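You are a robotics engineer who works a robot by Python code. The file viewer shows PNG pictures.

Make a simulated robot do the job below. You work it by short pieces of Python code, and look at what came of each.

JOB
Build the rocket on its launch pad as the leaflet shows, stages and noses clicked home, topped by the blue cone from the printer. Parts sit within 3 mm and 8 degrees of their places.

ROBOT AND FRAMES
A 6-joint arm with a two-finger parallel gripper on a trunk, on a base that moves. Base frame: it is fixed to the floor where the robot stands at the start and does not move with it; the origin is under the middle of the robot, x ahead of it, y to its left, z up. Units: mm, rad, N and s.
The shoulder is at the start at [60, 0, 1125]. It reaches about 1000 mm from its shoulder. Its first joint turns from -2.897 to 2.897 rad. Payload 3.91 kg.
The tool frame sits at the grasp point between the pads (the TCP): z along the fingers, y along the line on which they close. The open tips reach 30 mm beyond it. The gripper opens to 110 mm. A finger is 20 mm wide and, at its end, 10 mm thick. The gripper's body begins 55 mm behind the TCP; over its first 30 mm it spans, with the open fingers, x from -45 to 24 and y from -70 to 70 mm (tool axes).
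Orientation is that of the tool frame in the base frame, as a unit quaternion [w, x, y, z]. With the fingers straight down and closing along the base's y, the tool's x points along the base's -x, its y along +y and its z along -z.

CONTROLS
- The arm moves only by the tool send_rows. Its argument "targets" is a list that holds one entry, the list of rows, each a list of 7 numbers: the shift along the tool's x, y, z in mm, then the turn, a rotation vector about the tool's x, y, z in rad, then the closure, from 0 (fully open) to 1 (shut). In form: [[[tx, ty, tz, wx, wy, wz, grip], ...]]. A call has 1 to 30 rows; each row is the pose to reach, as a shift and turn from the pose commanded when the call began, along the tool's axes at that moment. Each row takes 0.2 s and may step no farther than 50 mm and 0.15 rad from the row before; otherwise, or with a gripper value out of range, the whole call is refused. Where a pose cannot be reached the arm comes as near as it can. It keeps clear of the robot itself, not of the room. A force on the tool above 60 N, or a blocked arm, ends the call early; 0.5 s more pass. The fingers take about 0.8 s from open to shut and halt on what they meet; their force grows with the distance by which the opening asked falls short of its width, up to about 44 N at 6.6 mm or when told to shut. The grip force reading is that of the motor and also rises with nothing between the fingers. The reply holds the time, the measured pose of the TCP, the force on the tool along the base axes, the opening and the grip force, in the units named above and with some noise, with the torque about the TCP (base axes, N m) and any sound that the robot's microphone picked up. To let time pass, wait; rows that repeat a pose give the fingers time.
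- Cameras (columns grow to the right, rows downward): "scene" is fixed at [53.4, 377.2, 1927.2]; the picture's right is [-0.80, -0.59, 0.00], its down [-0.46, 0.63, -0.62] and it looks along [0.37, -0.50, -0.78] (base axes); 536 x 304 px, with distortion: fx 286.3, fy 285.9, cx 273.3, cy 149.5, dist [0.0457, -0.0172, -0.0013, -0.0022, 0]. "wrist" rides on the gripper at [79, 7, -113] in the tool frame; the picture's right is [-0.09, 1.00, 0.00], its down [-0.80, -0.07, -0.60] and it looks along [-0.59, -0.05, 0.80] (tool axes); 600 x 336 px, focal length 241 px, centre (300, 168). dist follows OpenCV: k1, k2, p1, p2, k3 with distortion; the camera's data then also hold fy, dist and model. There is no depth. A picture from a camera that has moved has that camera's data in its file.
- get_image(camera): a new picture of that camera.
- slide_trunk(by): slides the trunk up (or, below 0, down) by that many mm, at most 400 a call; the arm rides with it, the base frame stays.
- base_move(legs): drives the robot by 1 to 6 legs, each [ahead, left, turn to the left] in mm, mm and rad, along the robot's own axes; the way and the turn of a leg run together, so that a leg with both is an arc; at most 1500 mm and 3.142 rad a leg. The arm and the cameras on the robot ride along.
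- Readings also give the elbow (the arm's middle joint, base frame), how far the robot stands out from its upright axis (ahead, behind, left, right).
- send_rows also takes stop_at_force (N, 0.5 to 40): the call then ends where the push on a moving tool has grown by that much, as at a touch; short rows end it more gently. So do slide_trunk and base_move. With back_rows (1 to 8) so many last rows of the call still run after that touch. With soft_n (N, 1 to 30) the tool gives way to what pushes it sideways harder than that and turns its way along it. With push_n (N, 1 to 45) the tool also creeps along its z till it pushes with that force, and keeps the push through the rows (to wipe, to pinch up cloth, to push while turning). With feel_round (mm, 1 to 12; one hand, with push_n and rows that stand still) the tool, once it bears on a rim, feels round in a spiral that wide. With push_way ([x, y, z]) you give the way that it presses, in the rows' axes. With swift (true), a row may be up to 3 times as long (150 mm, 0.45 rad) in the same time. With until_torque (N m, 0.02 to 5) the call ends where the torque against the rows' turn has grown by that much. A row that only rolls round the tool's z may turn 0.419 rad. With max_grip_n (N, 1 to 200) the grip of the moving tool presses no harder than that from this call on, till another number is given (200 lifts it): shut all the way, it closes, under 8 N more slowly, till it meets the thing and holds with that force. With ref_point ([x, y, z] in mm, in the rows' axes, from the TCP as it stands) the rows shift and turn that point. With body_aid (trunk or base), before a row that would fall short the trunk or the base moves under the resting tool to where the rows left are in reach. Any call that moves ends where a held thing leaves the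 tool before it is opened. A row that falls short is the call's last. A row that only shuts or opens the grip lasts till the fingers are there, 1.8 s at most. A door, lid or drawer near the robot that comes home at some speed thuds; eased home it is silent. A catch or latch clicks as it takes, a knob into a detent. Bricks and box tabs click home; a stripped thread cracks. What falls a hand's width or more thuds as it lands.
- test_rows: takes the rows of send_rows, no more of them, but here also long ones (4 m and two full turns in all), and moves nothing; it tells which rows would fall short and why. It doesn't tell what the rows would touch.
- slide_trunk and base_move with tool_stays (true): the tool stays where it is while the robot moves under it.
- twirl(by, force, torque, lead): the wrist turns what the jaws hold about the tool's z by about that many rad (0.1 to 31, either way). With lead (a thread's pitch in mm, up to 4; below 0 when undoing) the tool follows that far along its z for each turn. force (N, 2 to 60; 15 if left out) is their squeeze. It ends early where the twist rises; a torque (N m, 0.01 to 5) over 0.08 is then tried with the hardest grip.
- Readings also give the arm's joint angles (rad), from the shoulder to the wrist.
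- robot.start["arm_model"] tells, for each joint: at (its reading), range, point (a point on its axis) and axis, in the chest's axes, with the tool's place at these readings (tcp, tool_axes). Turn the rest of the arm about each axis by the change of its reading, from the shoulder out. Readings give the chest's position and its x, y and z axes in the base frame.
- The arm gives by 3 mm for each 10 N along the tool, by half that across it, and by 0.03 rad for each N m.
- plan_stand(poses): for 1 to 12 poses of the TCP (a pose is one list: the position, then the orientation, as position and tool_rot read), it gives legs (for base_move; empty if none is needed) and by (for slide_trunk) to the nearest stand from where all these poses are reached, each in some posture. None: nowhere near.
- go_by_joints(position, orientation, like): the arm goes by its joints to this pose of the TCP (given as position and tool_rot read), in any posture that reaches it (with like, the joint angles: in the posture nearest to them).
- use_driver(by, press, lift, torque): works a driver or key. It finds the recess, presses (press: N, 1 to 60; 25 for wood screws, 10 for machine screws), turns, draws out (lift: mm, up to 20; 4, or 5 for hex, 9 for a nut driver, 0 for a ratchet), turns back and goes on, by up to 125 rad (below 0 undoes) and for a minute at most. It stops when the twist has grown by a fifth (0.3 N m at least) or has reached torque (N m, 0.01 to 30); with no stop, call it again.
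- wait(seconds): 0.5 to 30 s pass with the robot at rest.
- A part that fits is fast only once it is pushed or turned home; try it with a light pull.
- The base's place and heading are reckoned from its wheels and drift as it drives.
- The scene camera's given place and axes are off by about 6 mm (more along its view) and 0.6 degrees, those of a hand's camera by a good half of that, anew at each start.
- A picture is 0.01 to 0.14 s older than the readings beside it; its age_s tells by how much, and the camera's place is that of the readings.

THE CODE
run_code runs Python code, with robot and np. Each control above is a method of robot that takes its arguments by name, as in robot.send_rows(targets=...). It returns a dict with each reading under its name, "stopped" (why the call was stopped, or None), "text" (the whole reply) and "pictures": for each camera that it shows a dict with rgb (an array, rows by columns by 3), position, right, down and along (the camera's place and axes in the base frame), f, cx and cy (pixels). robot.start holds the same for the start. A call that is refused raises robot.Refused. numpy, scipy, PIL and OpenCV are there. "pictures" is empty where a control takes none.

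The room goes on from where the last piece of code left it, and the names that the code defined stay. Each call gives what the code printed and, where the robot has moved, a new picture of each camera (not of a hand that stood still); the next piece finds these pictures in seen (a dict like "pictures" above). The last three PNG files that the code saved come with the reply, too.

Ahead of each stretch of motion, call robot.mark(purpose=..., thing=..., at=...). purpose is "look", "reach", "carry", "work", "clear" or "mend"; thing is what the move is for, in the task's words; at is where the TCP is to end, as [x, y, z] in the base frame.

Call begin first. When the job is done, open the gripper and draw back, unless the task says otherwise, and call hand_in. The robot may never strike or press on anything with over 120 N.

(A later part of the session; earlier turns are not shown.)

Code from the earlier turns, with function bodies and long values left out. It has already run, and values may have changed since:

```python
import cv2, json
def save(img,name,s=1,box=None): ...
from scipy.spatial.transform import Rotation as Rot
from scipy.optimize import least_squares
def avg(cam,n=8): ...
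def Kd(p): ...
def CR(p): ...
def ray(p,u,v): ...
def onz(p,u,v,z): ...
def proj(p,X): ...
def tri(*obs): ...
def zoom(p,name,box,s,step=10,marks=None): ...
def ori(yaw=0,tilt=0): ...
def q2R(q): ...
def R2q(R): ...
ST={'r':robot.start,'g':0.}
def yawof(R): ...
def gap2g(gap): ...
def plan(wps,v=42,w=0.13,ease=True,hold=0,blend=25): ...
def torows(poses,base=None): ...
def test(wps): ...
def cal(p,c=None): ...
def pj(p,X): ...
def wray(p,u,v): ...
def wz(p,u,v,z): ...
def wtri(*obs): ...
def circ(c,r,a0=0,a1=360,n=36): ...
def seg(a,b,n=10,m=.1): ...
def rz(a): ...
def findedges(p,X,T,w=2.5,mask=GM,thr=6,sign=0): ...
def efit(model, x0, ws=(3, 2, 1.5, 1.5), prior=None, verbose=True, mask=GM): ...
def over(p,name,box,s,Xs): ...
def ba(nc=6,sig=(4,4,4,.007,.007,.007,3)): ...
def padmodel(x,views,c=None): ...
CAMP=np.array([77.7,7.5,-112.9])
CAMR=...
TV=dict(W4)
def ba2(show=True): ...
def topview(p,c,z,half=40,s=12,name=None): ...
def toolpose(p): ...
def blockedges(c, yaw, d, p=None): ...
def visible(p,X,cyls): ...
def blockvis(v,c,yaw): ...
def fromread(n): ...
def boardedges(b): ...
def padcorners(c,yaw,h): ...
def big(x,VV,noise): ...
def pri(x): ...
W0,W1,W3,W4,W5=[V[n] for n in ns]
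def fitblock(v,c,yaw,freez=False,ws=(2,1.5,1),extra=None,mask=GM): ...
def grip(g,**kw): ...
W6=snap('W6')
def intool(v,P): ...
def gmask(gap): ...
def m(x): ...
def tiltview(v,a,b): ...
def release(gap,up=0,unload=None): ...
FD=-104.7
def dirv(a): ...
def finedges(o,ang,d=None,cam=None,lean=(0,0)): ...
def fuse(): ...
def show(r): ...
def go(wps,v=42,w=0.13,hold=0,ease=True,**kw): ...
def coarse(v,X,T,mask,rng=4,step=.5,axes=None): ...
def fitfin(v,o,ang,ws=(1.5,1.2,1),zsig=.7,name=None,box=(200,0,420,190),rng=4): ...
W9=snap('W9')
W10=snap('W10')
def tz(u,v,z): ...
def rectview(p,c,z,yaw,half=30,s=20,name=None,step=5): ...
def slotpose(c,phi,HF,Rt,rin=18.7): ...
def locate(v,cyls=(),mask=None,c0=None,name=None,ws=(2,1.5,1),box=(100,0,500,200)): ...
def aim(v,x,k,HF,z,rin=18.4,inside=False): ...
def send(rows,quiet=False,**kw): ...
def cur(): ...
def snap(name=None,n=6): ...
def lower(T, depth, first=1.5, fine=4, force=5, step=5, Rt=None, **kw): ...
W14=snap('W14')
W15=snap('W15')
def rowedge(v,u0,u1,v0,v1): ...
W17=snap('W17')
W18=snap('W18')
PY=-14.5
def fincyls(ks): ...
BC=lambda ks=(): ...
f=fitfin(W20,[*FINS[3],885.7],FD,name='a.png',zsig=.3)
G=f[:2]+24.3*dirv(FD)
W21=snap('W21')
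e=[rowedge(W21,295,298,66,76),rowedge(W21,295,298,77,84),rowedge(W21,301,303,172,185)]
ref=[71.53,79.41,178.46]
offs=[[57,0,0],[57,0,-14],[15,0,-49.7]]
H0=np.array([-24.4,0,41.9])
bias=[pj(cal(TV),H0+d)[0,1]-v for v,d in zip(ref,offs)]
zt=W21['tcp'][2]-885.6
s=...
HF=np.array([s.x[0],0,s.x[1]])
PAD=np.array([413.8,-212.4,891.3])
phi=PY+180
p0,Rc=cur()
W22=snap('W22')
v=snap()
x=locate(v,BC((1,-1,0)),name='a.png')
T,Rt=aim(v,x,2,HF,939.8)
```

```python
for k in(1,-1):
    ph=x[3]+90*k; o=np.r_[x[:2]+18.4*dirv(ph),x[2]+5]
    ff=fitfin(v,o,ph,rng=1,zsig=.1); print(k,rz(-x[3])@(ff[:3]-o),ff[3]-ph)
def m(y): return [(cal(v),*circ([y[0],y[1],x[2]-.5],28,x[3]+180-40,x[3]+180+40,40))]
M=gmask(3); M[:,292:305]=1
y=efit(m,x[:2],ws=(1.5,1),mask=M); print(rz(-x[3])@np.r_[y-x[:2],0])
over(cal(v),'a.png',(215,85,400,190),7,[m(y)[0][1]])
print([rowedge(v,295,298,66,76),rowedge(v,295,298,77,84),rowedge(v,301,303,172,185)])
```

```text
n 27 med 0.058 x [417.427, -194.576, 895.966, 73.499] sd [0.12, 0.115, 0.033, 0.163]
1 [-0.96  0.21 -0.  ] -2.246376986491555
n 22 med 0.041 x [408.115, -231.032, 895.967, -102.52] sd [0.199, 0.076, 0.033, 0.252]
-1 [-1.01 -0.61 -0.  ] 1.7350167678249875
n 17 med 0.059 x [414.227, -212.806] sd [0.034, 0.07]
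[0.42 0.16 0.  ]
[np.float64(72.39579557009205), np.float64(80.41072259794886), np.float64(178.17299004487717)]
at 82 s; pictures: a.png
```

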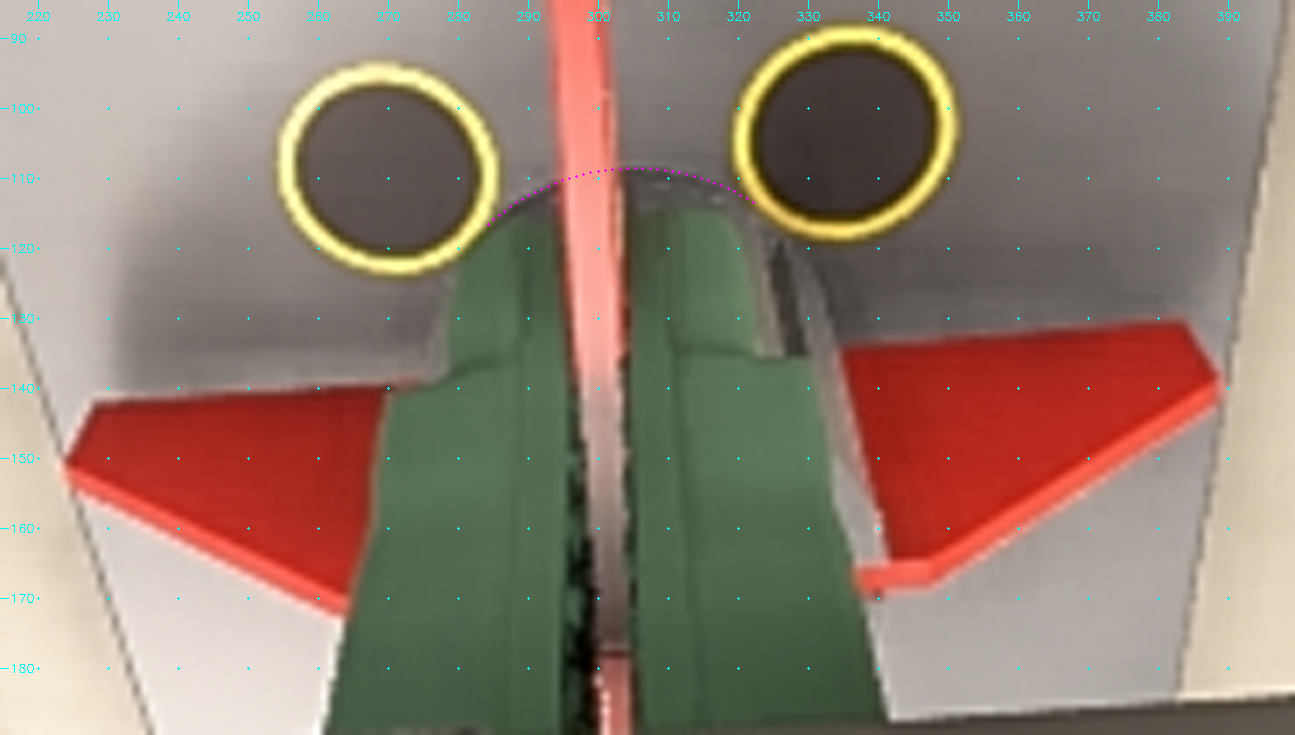

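```python
r=send([[0,0,0,0,0,0,1]]*3,push_n=8,feel_round=2); print(r['text'])
v=snap(); x=locate(v,BC((1,-1,0)),name='a.png'); T,Rt=aim(v,x,2,HF,939.8)
print([rowedge(v,295,298,66,76),rowedge(v,295,298,77,84),rowedge(v,301,303,172,185)])
```

```text
t 89.4 p [372.6, -201.7, 938.6] yaw -14.9 z [0.002, -0.008, -1.0] F [-0.6, -0.7, 1.4] T [0.0, -0.02, -0.01] gap 3.0 43.8 stop stopped in row 3: it sank and bears again, or is held from two sides; the commanded pose is now the measured one ['mean force: [-0.48, -0.09, 2.64]']
t: 89.4
position: [373.7, -201.4, 938.6]
tool_rot: [0.002, 0.13, 0.991, -0.003]
force: [-0.6, -0.7, 1.4]
mean force: [-0.48, -0.09, 2.64]
torque: [0.0, -0.02, -0.01]
finger_gap: 3.0
grasp_force: 43.8
joint angles: [0.391, 0.7, 0.0, 1.957, -0.016, 0.478, -0.115]
elbow: [280.7, -91.1, 1486.0]
joints allow a turn about the tool's z of: [3.142, -2.793]
the tool went since the first touch: [0.0, 1.3, -50.9]
trunk travel left (down, up): [-540.0, 0.0]
robot x, y, heading: [1.1, -0.7, -0.001]
stands out: [453.0, 280.0, 280.0, 280.0]
chest position: [0.9, -0.8, 1124.4]
chest axes: [[1.0, 0.0, -0.0007], [0.0, 1.0, 0.0007], [0.0007, -0.0007, 1.0]]
stopped in row 3: it sank and bears again, or is held from two sides; the commanded pose is now the measured one
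n 66 med 0.111 x [414.232, -212.897, 890.853, -14.499, 0.171, 0.413] sd [0.049, 0.045, 0.05, 0.047, 0.475, 0.554]
shift [-0.67 -0.65  0.77] in tool [ 0.48 -0.81 -0.77]
[np.float64(72.35813540915397), np.float64(80.3717962571936), np.float64(177.6735241095251)]
at 89 s; pictures: scene, wrist, a.png
```

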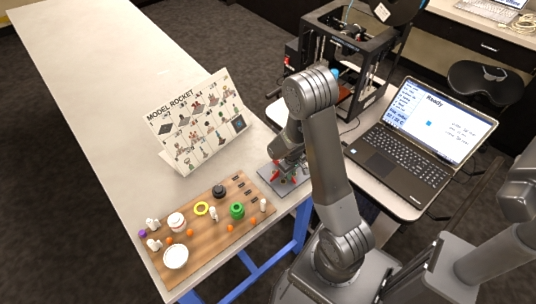

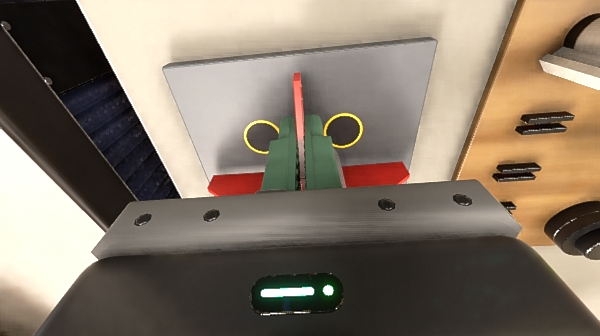

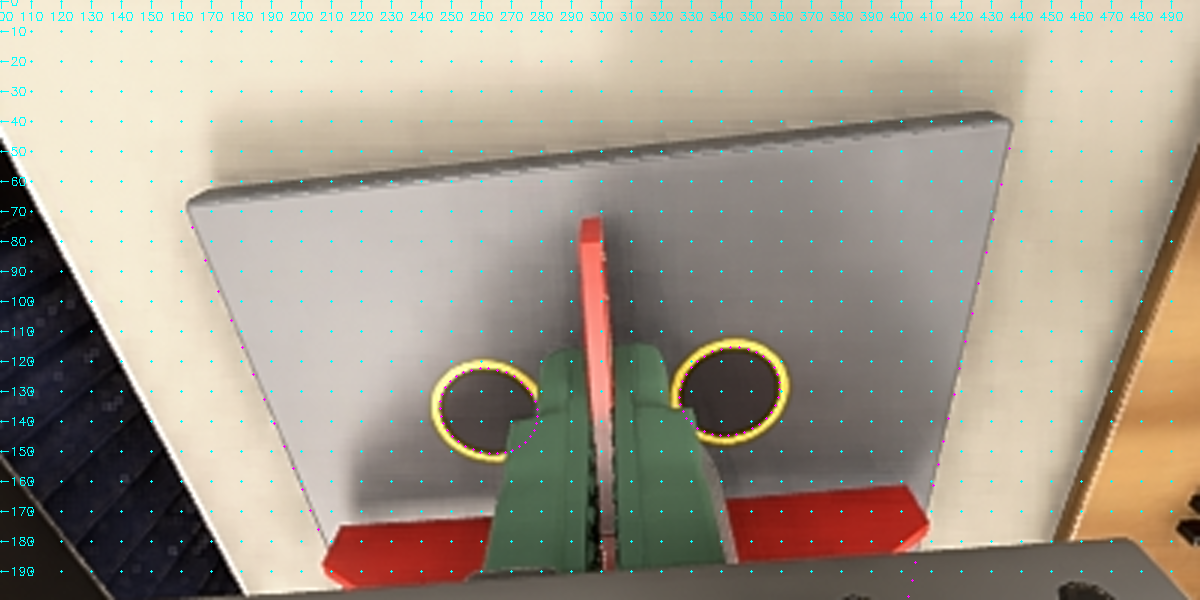

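```python
BOFF=np.array([.2,.1,0])
zoom(W15,'a.png',(420,60,590,195),8)
zoom(W18,'b.png',(0,120,150,240),8)
zoom(W5,'c.png',(430,70,580,220),8)
```

```text
at 89 s; pictures: a.png, b.png, c.png
```

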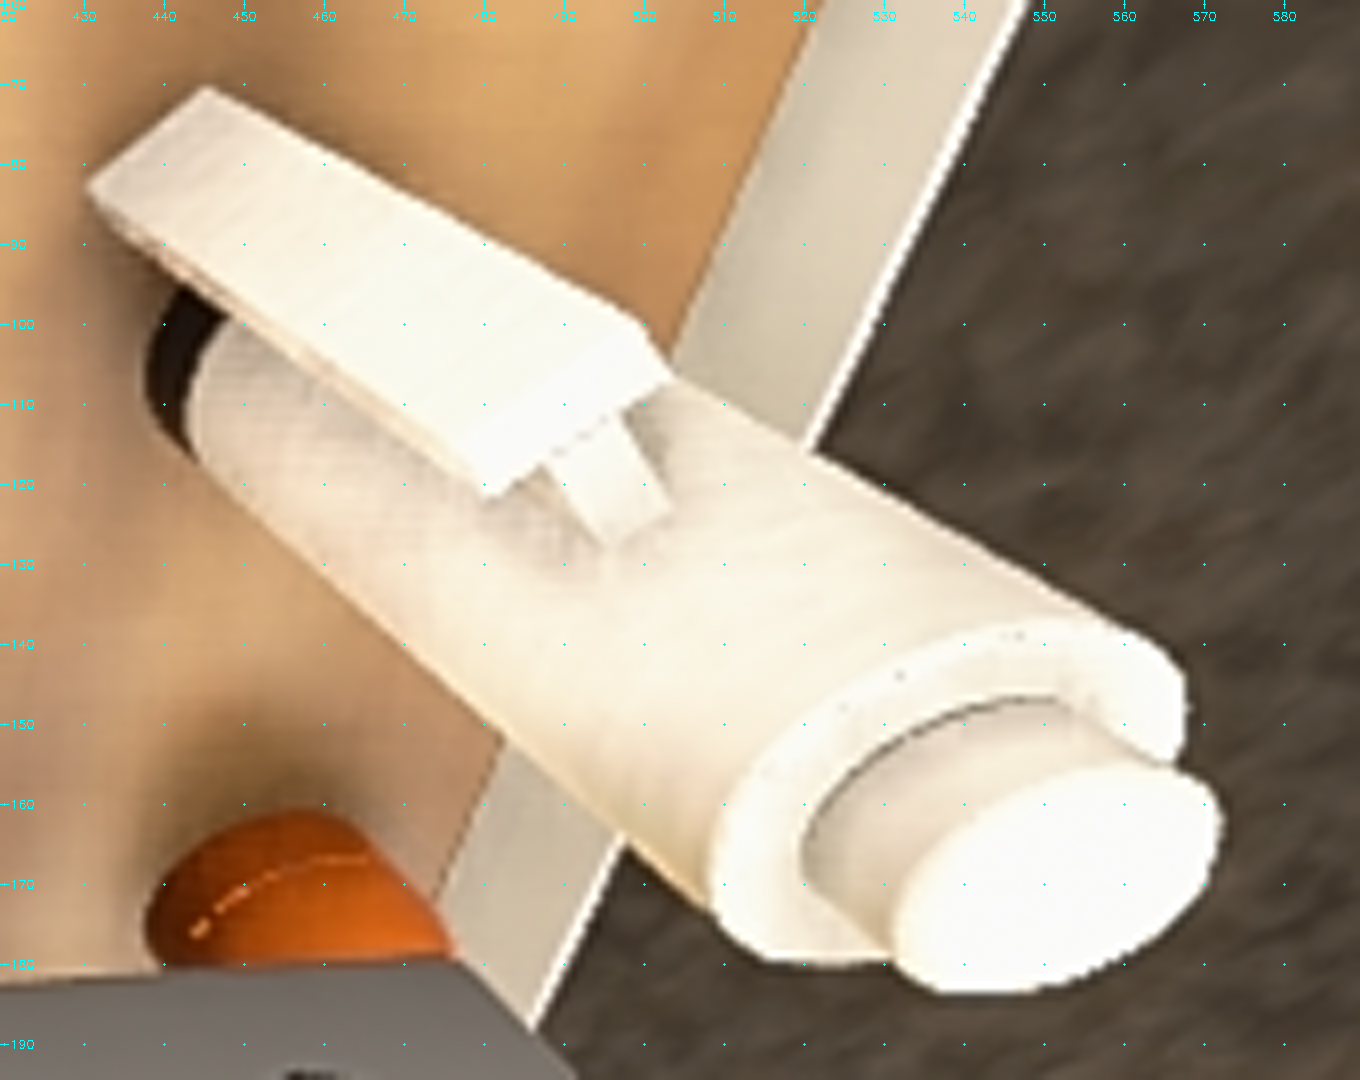

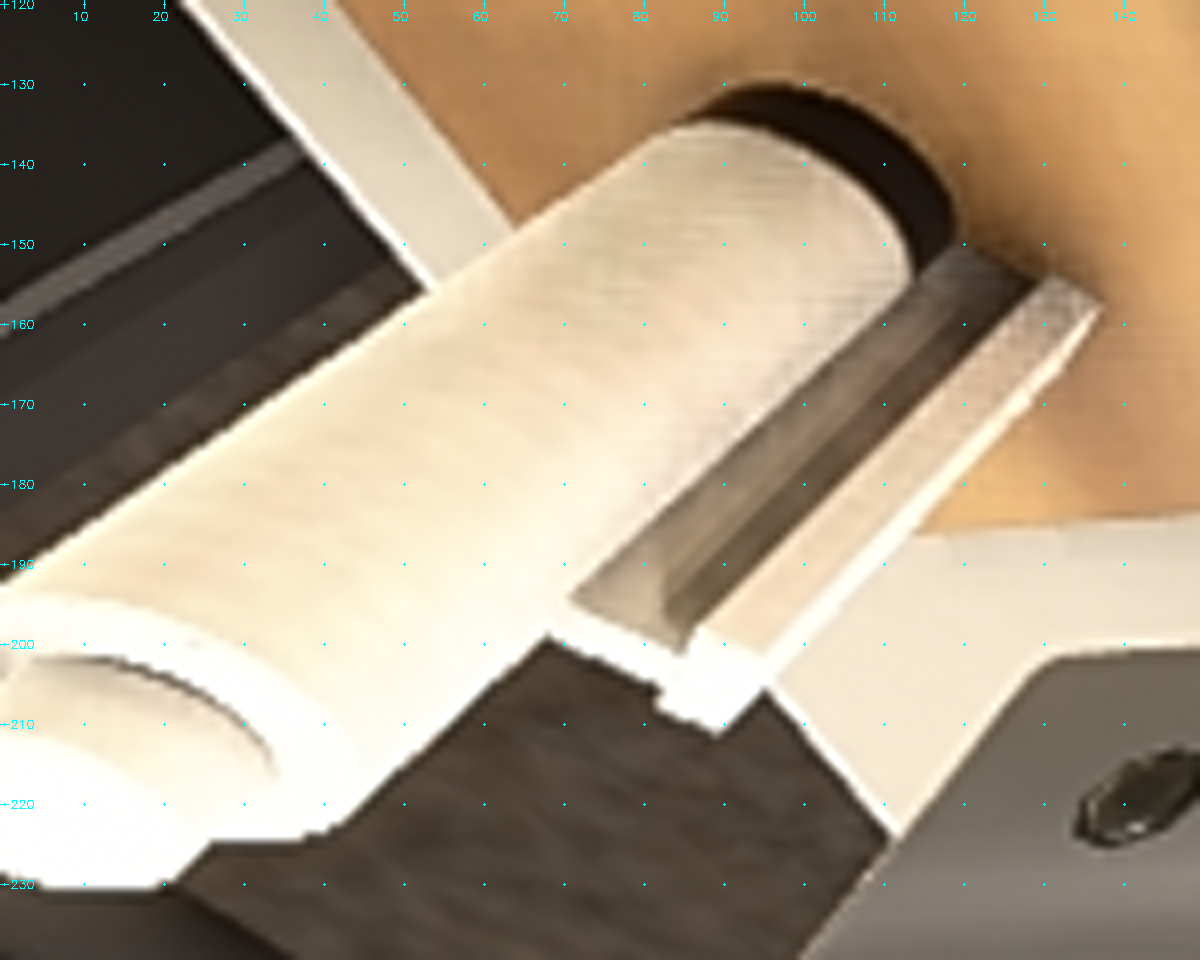

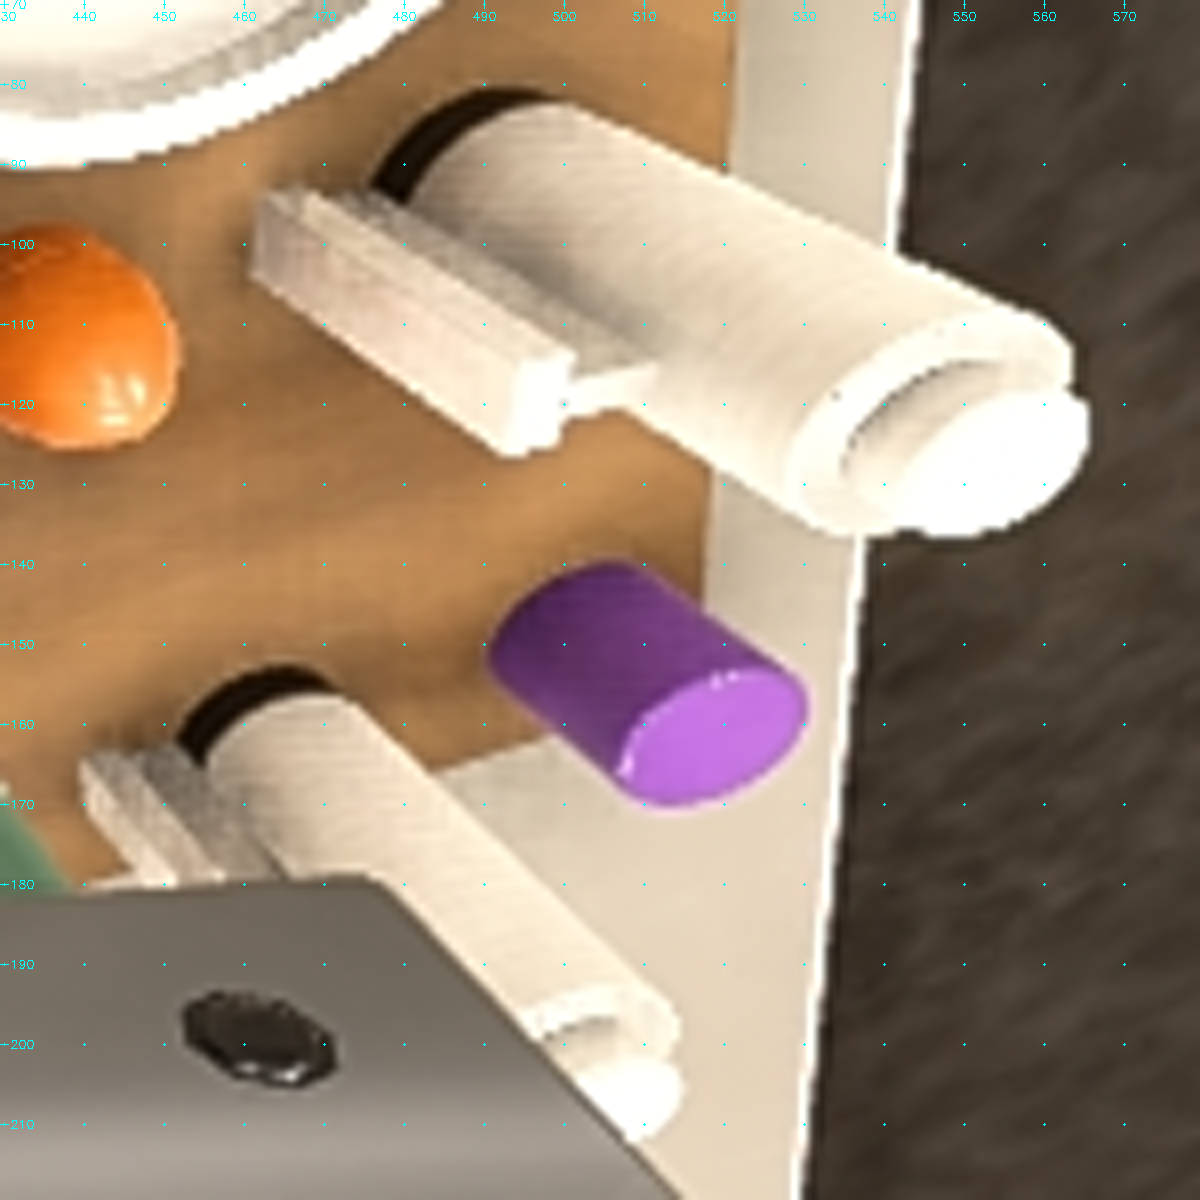

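```python
print(wtri((W15,499,99.3),(W4,232,45),(W18,89.3,211.3)),wtri((W15,476,116),(W4,242,54.3),(W18,95.3,204.5)),wtri((W15,430,83),(W18,137.3,157.7)),wtri((W15,552,169.5),(W5,40.5,192.8),(W9,394.5,121)))
def prim_edges(pr,cam,n=40):
    if pr[0]=='cyl':
        _,c,r0,z0,r1,z1=pr; E=[circ([c[0],c[1],z0],r0,n=n),circ([c[0],c[1],z1],r1,n=n)]
        d=np.array(cam[:2])-c[:2]; D=np.linalg.norm(d); a=np.arctan2(d[1],d[0]); rc=r0+(r1-r0)*(cam[2]-z0)/(z1-z0)
        if abs(rc)<D:
            for s in(1,-1):
                u=np.array([np.cos(a+s*np.arccos(rc/D)),np.sin(a+s*np.arccos(rc/D))]); E.append(seg([*(c[:2]+r0*u),z0],[*(c[:2]+r1*u),z1],max(2,int(abs(z1-z0)/3)),.08))
        H=np.concatenate([E[0][0],E[1][0]])
    else:
        _,o,ang,x0,x1,hw,z0,z1=pr; M=rz(ang); P=lambda x,y,z:M@[x,y,0]+[o[0],o[1],z]; E=[]
        for z in(z0,z1):
            for x in(x0,x1): E.append(seg(P(x,-hw,z),P(x,hw,z),max(1,int(hw)),.2 if hw>=2 else .5))
            for y in(-hw,hw): E.append(seg(P(x0,y,z),P(x1,y,z),max(2,int((x1-x0)/2.5)),.3))
        for x in(x0,x1):
            for y in(-hw,hw): E.append(seg(P(x,y,z0),P(x,y,z1),int((z1-z0)/4),.08))
        H=np.array([P(x,y,z) for x in(x0,x1) for y in(-hw,hw) for z in(z0,z1)])
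    return np.concatenate([e[0] for e in E]),np.concatenate([e[1] for e in E]),H
def silsel(prims,p):
    Es=[prim_edges(pr,p['position']) for pr in prims]; hs=[cv2.convexHull(pj(p,e[2]).astype(np.float32)) for e in Es]; oks=[]
    for i,(X,T,H) in enumerate(Es):
        uv=pj(p,X); d=np.array([[cv2.pointPolygonTest(h,(float(u),float(v_)),True) for h in hs] for u,v_ in uv])
        own=d[:,i].copy(); d[:,i]=-9; oks.append((own<.08)&(d.max(1)<-.8))
    return oks
def silfit(build,x0,views,ws=(2.5,1.5,1.2,1),prior=None,rng=4,masks=None,shift=None,verbose=True):
    # build(x,i) -> primitives for view i
    x=np.array(x0,float); ps=[cal(v) for v in views]
    masks=[gmask(v.get('gap',110)) for v in views] if masks is None else masks
    def pts(x,i,oks,sel=None):
        Es=[prim_edges(pr,ps[i]['position']) for pr in build(x,i)]; out=[]
        X=np.concatenate([e[0][ok] for e,ok in zip(Es,oks) if len(ok)==len(e[0])]);T=np.concatenate([e[1][ok] for e,ok in zip(Es,oks) if len(ok)==len(e[0])]); return X,T
    if rng:
        X,T=pts(x,0,silsel(build(x,0),ps[0])); x[:2]+=coarse(views[0],X,T,masks[0],rng,.5)[:2]
    for w in ws:
        OK=[silsel(build(x,i),p) for i,p in enumerate(ps)]; XT=[pts(x,i,OK[i]) for i in range(len(ps))]
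        J=[]
        for k in range(len(x)):
            dx=np.zeros(len(x)); dx[k]=1e-4; J.append([(pts(x+dx,i,OK[i])[0]-XT[i][0])/1e-4 if len(pts(x+dx,i,OK[i])[0])==len(XT[i][0]) else (XT[i][0]-pts(x-dx,i,OK[i])[0])/1e-4 for i in range(len(ps))])
        E=[findedges(p,X,T,w,mask=mk) for p,(X,T),mk in zip(ps,XT,masks)]; xb=x.copy()
        def res(x):
            r=[((pj(p,XT[i][0]+sum(J[k][i]*(x[k]-xb[k]) for k in range(len(x))))-E[i][0])*E[i][1]).sum(1)[E[i][2]] for i,p in enumerate(ps)]
            if prior is not None: r.append(np.atleast_1d(prior(x)))
            return np.concatenate(r)
        s=least_squares(res,x,loss='soft_l1',f_scale=.3,x_scale='jac'); x=s.x
    rr=res(x); sd=np.sqrt(np.diag(np.linalg.pinv(s.jac.T@s.jac)))*max(1.5*np.median(abs(rr)),.1)
    if verbose: print('n',len(rr),'med',np.median(abs(rr)).round(3),'x',np.round(x,2).tolist(),'sd',np.round(sd,2).tolist())
    ST['sil']=[pts(x,i,silsel(build(x,i),p))[0] for i,p in enumerate(ps)]
    return x
def shows(v,i,name,pad=12,size=800):
    uv=pj(cal(v),ST['sil'][i]); b=[int(max(0,uv[:,0].min()-pad)),int(max(0,uv[:,1].min()-pad)),int(min(600,uv[:,0].max()+pad)),int(min(336,uv[:,1].max()+pad))]
    zoom(v,name,b,max(2,int(size/max(b[2]-b[0],b[3]-b[1]))),marks=uv)
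```

```text
(array([387.75, -48.93, 936.05]), [0.96, 0.48, 0.75]) (array([396.89, -44.68, 936.72]), [1.06, 0.71, 0.59]) (array([397.65, -44.12, 889.33]), [0.46, 0.46]) (array([380.73, -25.16, 959.8 ]), [0.39, 0.52, 0.85])
at 89 s; pictures: none, as the robot has not moved
```

```python
def booster(c,ang,d):
    r,zb,zt,rs,zs,x1,hl,hw,zr0,zr1,rn=d; c=np.array(c,float); z=c[2]
    return [('cyl',c,r,z+zb,r,z+zt),('cyl',c,rs,z+zt,rs,z+zs),('box',c,ang,x1-hl,x1,hw,z+zr0,z+zr1),('box',c,ang,r-1,x1-hl,1.9,z+zr0,z+zr1),('cyl',c,rn,z,rn,z+zb)]
BD0=np.array([11,6,67,7.5,74,24,4.5,5,4,50.5,10.])
vs=[W15,W10,W4,W18,W9,W14,W17]
W4['gap']=110; W5['gap']=77.5; W1['gap']=110; W6['gap']=55
def build(x,i): return booster(np.r_[x[:2],885.7]+x[14+3*i:17+3*i],x[2],x[3:14])
x=silfit(build,np.r_[380.7,-25.2,-61.8,BD0,np.zeros(3*len(vs))],vs,ws=(3,2.5,2,1.5,1.2,1),prior=lambda x:x[14:]/.8*.3,rng=0)
BD=x[3:14]; B1=x[:3]
shows(W15,0,'a.png'); shows(W4,2,'b.png',size=600); shows(W18,3,'c.png')
```

```text
n 641 med 0.12 x [381.03, -25.14, -62.46, 11.04, 8.89, 66.9, 6.92, 74.41, 23.69, 4.82, 5.1, 1.11, 49.48, 10.61, 0.63, 0.17, 0.17, 0.14, 0.31, 0.3, 0.17, -1.1, 0.07, -0.29, -0.37, 1.29, -0.59, 0.37, 0.33, 0.82, 0.81, 0.06, -1.01, -0.42, 0.02] sd [0.24, 0.23, 0.04, 0.01, 0.95, 0.1, 0.03, 0.1, 0.03, 0.09, 0.02, 0.12, 0.1, 0.05, 0.24, 0.24, 0.16, 0.23, 0.24, 0.17, 0.24, 0.25, 0.32, 0.26, 0.24, 0.17, 0.24, 0.24, 0.24, 0.24, 0.24, 0.23, 0.27, 0.24, 0.22]
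at 89 s; pictures: a.png, b.png, c.png
```

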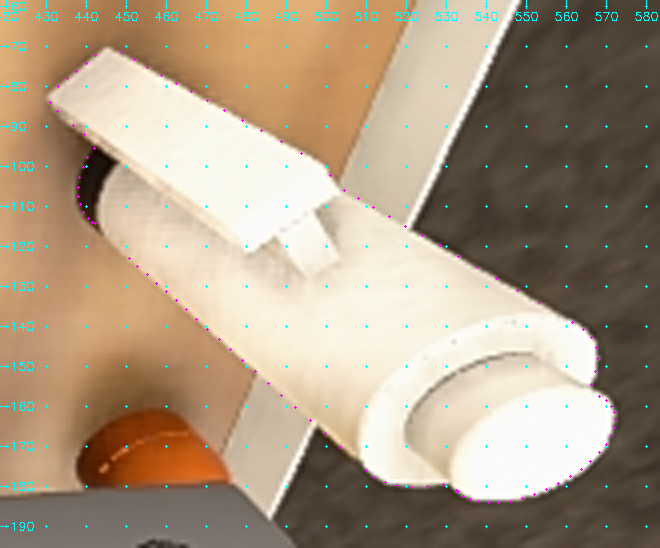

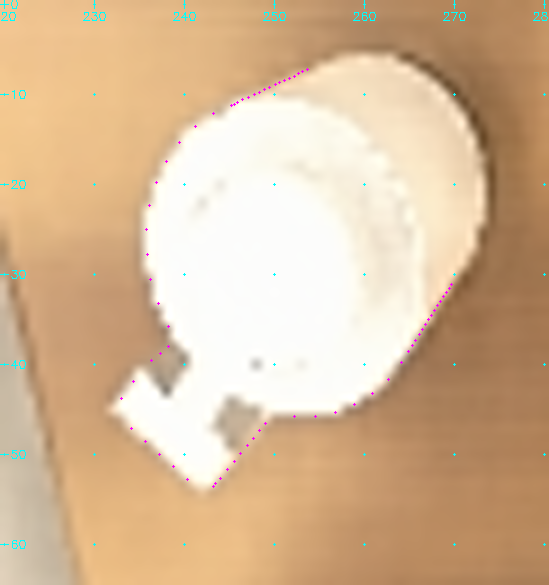

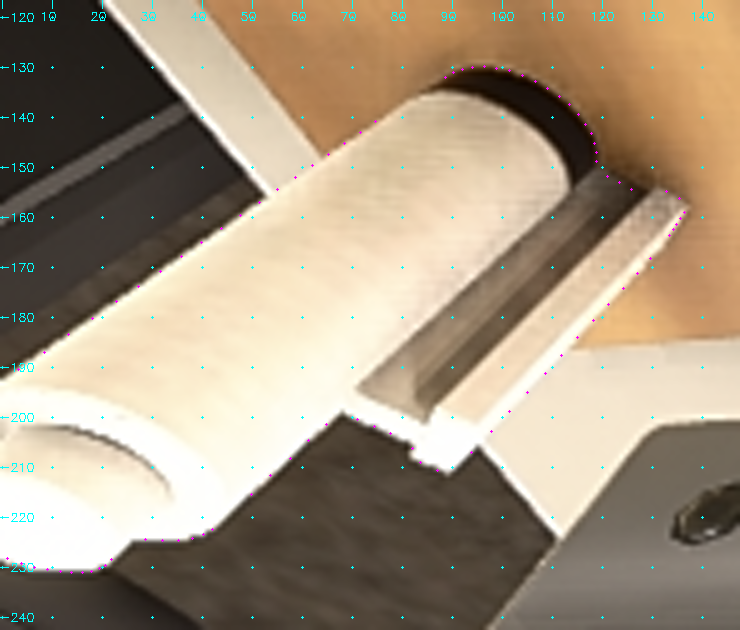

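```python
BD=np.array([11.02,6,66.9,6.95,74.4,23.65,4.6,5.05,0.7,49.6,10.7])
zt=885.7+74.4; zr=885.7+49.6
def guess(v,top,rail):
    a=wz(v,*top,zt); b=wz(v,*rail,zr); return np.r_[a[:2],np.degrees(np.arctan2(b[1]-a[1],b[0]-a[0]))]
g2=guess(W4,(451,133.5),(443.5,97.7)); g4=guess(W5,(553.5,127),(493.5,120)); a=wz(W5,505.5,206.5,zt); b=wz(W1,375.5,176.5,zr); g3=np.r_[a[:2],np.degrees(np.arctan2(b[1]-a[1],b[0]-a[0]))]
print(g2,g3,g4)
BS={1:B1}
for k,g,vs in((2,g2,[W4,W1]),(3,g3,[W5,W1]),(4,g4,[W5])):
    BS[k]=silfit(lambda x,i:booster([x[0],x[1],885.7],x[2],BD),g,vs,rng=2,ws=(3,2,1.5,1)); shows(vs[0],0,'abc'[k-2]+'.png',size=500)
```

```text
[513.39 108.37 168.76] [ 658.14  270.61 -101.2 ] [ 594.51  317.06 -114.84]
n 119 med 0.152 x [513.98, 108.68, 165.33] sd [0.05, 0.05, 0.26]
n 98 med 0.279 x [660.93, 270.73, -103.41] sd [0.19, 0.08, 1.57]
n 99 med 0.136 x [595.84, 317.24, -113.51] sd [0.04, 0.03, 0.2]
at 89 s; pictures: a.png, b.png, c.png
```

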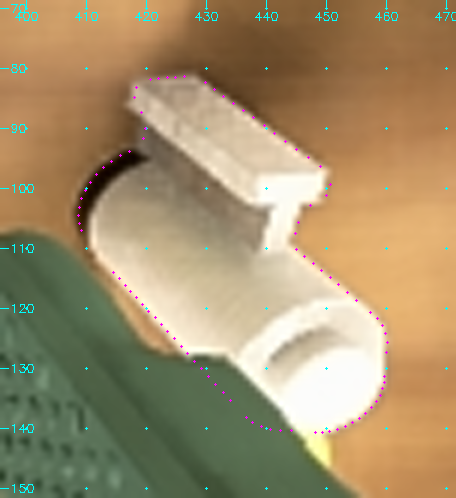

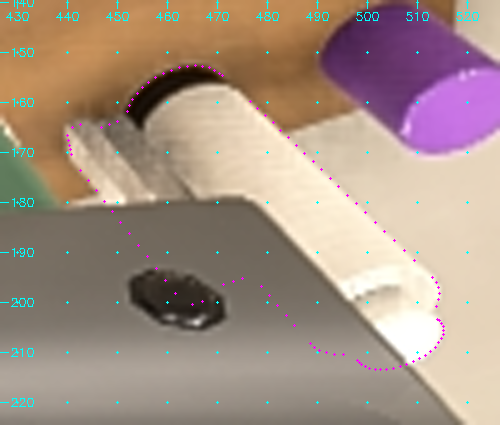

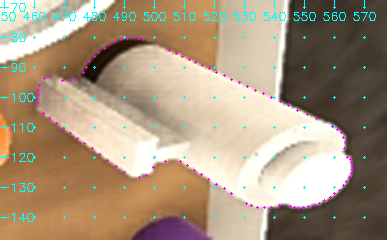

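```python
robot.mark(purpose='clear',thing='fourth red fin',at=[372,-202,1000])
r=release(22)
p0,Rc=cur(); b=BS[3]
robot.mark(purpose='reach',thing='first white booster',at=[b[0],b[1],954])
r=go([([p0[0],p0[1],990],),([p0[0]+15,p0[1]+25,1025],),([b[0]-12,b[1]-22,1028],ori(b[2]+176),gap2g(42)),([b[0],b[1],1003],ori(b[2]+180))],v=46,w=.14)
W23=snap('W23')
def fitboost(v,g,z=885.7,name='a.png',rng=4):
    x=silfit(lambda x,i:booster([x[0],x[1],x[3]],x[2],BD),[*g[:3],z],[v],rng=rng,ws=(2.5,1.5,1),prior=lambda x:(x[3]-z)/.7*.3); 
    if name: shows(v,0,name,pad=25)
    return x
bx=fitboost(W23,b)
```

```text
t 90.1 p [372.8, -202.1, 938.6] yaw -14.9 z [0.001, -0.008, -1.0] F [-0.2, 0.4, -1.0] T [-0.02, -0.03, 0.0] gap 21.9 0.1 stop None ['mean force: [-0.31, 0.05, 0.83]']
t 94.8 p [663.7, 269.7, 1001.6] yaw 76.2 z [0.002, -0.011, -1.0] F [-0.2, 0.0, 0.5] T [0.01, 0.0, 0.01] gap 42.1 0.1 stop None []
n 84 med 0.099 x [661.21, 272.49, -107.63, 885.66] sd [0.03, 0.08, 0.08, 0.18]
at 95 s; pictures: scene, wrist, a.png
```

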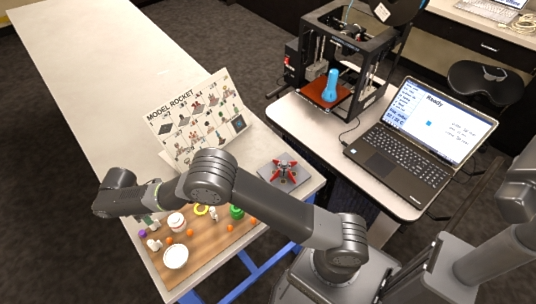

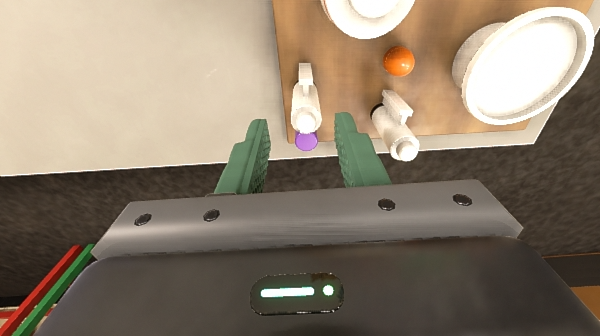

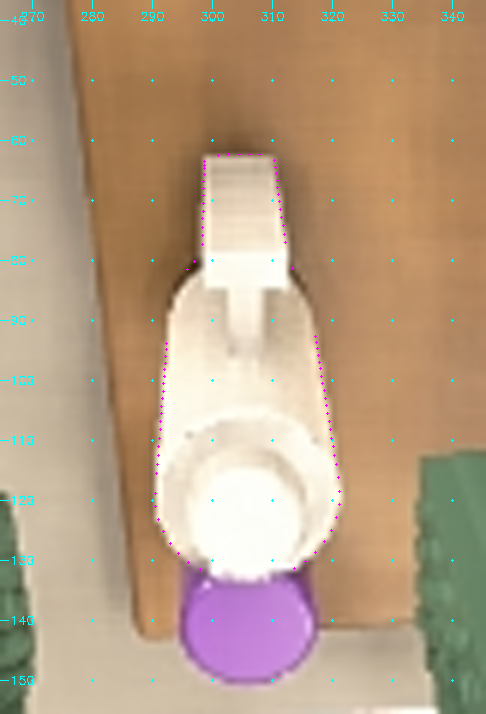

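```python
ST['Rc']=Rot.concatenate([ST['R'],ST['Rc']]).mean(weights=[.75,.25])
def send(rows,quiet=False,**kw):
    r=robot.send_rows(targets=[rows],**kw); ST['r']=r; ST['g']=rows[-1][6]; fuse()
    pred=ST['Rc']*Rot.from_rotvec(rows[-1][3:6]); e=(pred.inv()*ST['R']).as_rotvec()
    free=np.linalg.norm(r['force'])<3
    ST['Rc']=ST['R'] if (np.linalg.norm(e)>.03 or 'now the measured' in r['text']) else pred*Rot.from_rotvec(e*(.3 if free else 0))
    if not quiet: show(r)
    return r
r=go([([bx[0],bx[1],990],ori(bx[2]+180)),([bx[0],bx[1],bx[3]+68],)],v=22)
r=grip(1.0)
def heldboost(name='a.png'):
    v=snap(); v2=dict(v); R_=ori(0); v2['position']=np.array([0,0,1000.])+R_.apply(CAMP); v2['right'],v2['down'],v2['along']=(R_.as_matrix()@CAMR).T
    M=np.zeros((336,600),np.uint8); M[105:]=1; M[:,:280]=1; M[:,320:]=1
    return v,v2
W24=snap('W24')
zoom(W24,'a.png',(240,50,370,200),7)
```

```text
t 96.0 p [661.4, 272.3, 954.3] yaw 72.3 z [-0.0, -0.002, -1.0] F [0.6, -0.5, 0.5] T [-0.02, 0.02, 0.0] gap 42.1 0.0 stop None []
t 96.9 p [661.0, 271.2, 953.6] yaw 72.3 z [0.005, 0.001, -1.0] F [0.0, 0.9, 0.6] T [0.0, 0.01, 0.01] gap 20.8 43.9 stop None ['mean force: [0.14, -0.1, -0.19]']
at 97 s; pictures: scene, wrist, a.png
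```

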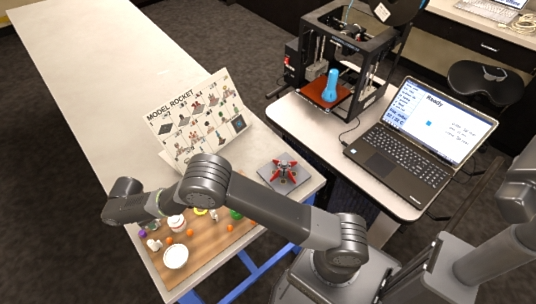

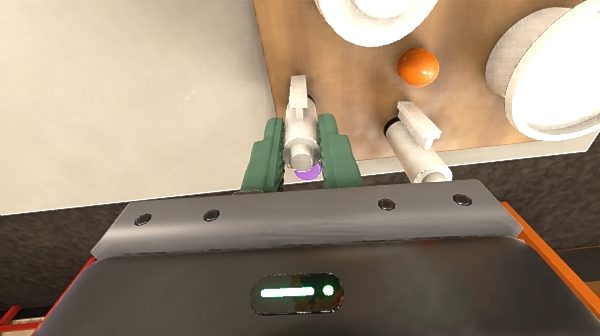

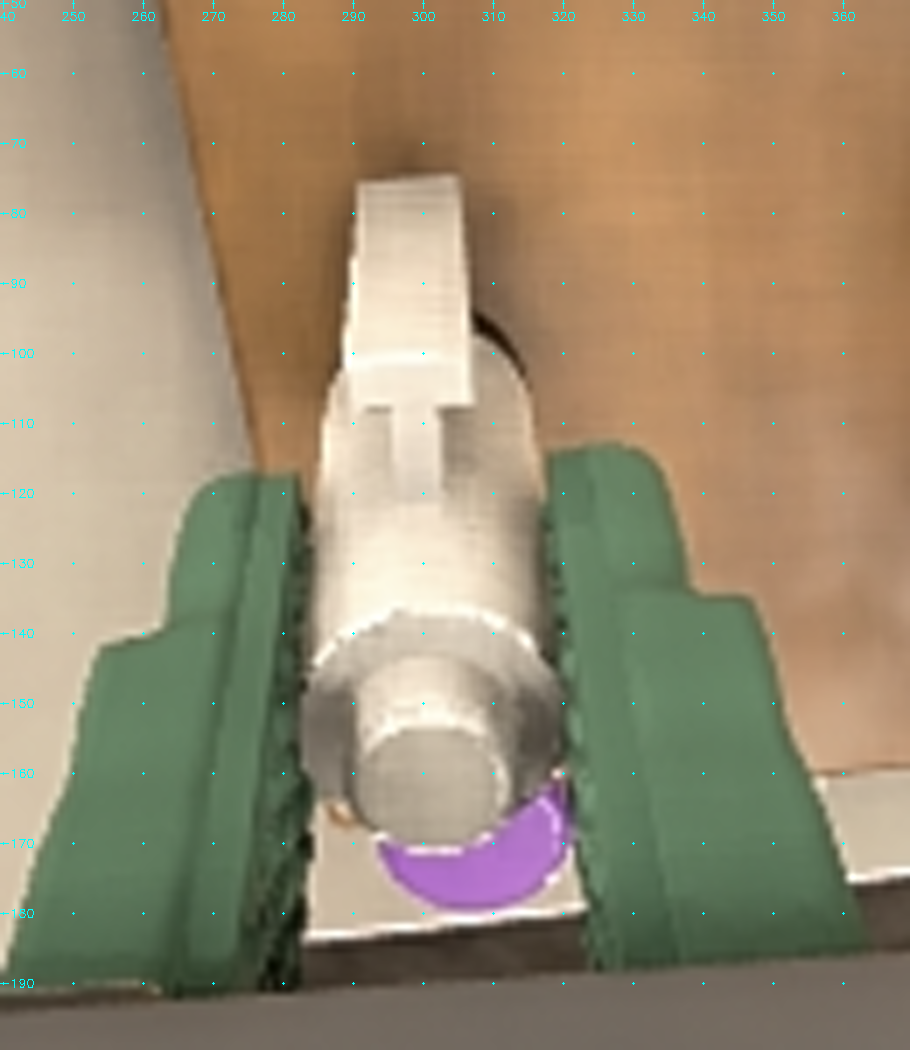

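```python
MH=np.zeros((336,600),np.uint8); MH[186:]=1; MH[111:,:288]=1; MH[108:,315:]=1
def heldboost(v,z=885.7,name='a.png',zs=.5):
    t=v['tcp']; x=silfit(lambda x,i:booster([x[0],x[1],x[3]],x[2],BD),[t[0],t[1],yawof(v['R'])+180,z],[v],rng=1.5,ws=(1.5,1.2,1),masks=[MH],prior=lambda x:(x[3]-z)/zs*.3)
    shows(v,0,name,pad=15)
    ax=intool(v,[x[0],x[1],x[3]]); hd=intool(v,np.r_[x[:2]+BD[5]*dirv(x[2]),x[3]]); da=(x[2]-180-yawof(v['R'])+180)%360-180
    print('axis',ax,'head',hd,'dyaw',round(da,2)); return hd,da
b4=fitboost(W24,BS[4],name='b.png'); BS[4]=b4[:3]
HF,DA=heldboost(W24,b4[3])
```

```text
n 71 med 0.147 x [595.95, 319.14, -112.84, 885.3] sd [0.06, 0.14, 0.21, 0.22]
n 42 med 0.116 x [661.38, 271.71, 252.53, 883.95] sd [0.06, 0.09, 0.2, 0.15]
axis [-0.44  0.14 69.67] head [23.21  0.03 69.62] dyaw 0.27
at 97 s; pictures: b.png, a.png
```

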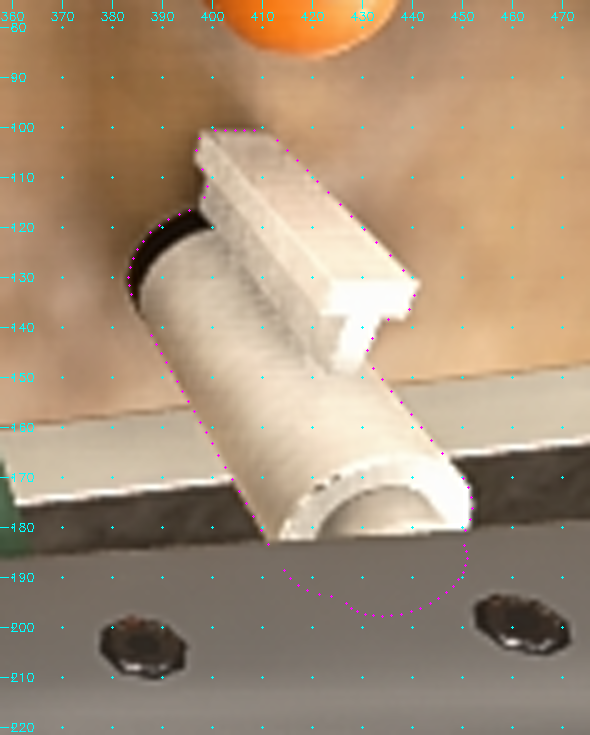

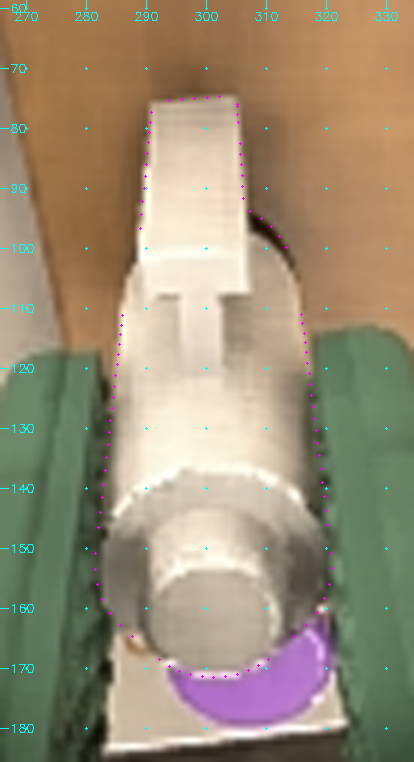

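```python
HF=np.array([23.45,0,68.8])
def aimb(v,x,phi0,HF,z,rin=18.35):
    phi=x[3]+phi0; T=slotpose(x[:3]+BOFF,phi,HF,v['R'],rin); T[2]=x[2]+55.7+HF[2]+z
    Rt=ori(phi-DA); print('shift',(T-v['tcp']).round(2),'in tool',v['R'].inv().apply(T-v['tcp']).round(2),'dyaw %.2f'%((phi-DA-yawof(v['R'])+180)%360-180)); return T,Rt
def carryb(phi0,thing,via=()):
    phi=PY+phi0; Rt=ori(phi-DA); T=slotpose(PAD+BOFF,phi,HF,Rt,18.9); p0,Rc=cur()
    robot.mark(purpose='carry',thing=thing,at=[T[0],T[1],897+HF[2]])
    d=T[:2]-p0[:2]; d/=np.linalg.norm(d); zc=990+HF[2]
    return go([(p0+[0,0,60],),([*(p0[:2]+15*d),zc-8],),*via,([*(T[:2]-14*d),zc],Rt),([T[0],T[1],zc-14],Rt),([T[0],T[1],957+HF[2]],Rt)],v=46,w=.14)
ALLF=(0,1,2,3)
r=carryb(135,'first white booster')
W25=snap('W25'); x=locate(W25,BC(ALLF),name='a.png'); T,Rt=aimb(W25,x,135,HF,3)
bb,X=fitblock(W25,[x[0],x[1],x[2]+55.7],x[3],mask=gmask(21)); print(bb[:2]-x[:2])
over(cal(W25),'b.png',(240,0,360,140),9,[X])
```

```text
t 101.3 p [394.2, -175.4, 1024.5] yaw 120.2 z [0.002, 0.006, -1.0] F [0.9, -0.1, 0.1] T [0.01, 0.02, 0.03] gap 20.8 43.5 stop None []
n 94 med 0.11 x [412.984, -210.828, 891.336, -14.442, -0.31, 0.273] sd [0.081, 0.078, 0.077, 0.025, 0.522, 0.503]
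shift [-2.24  0.33 -5.7 ] in tool [-1.38  1.79  5.7 ] dyaw 0.05
n 105 med 0.178 x [413.502, -211.283, -14.397, 947.036] sd [0.033, 0.034, 0.072, 0.0]
[ 0.52 -0.46]
at 101 s; pictures: scene, wrist, a.png, b.png
```

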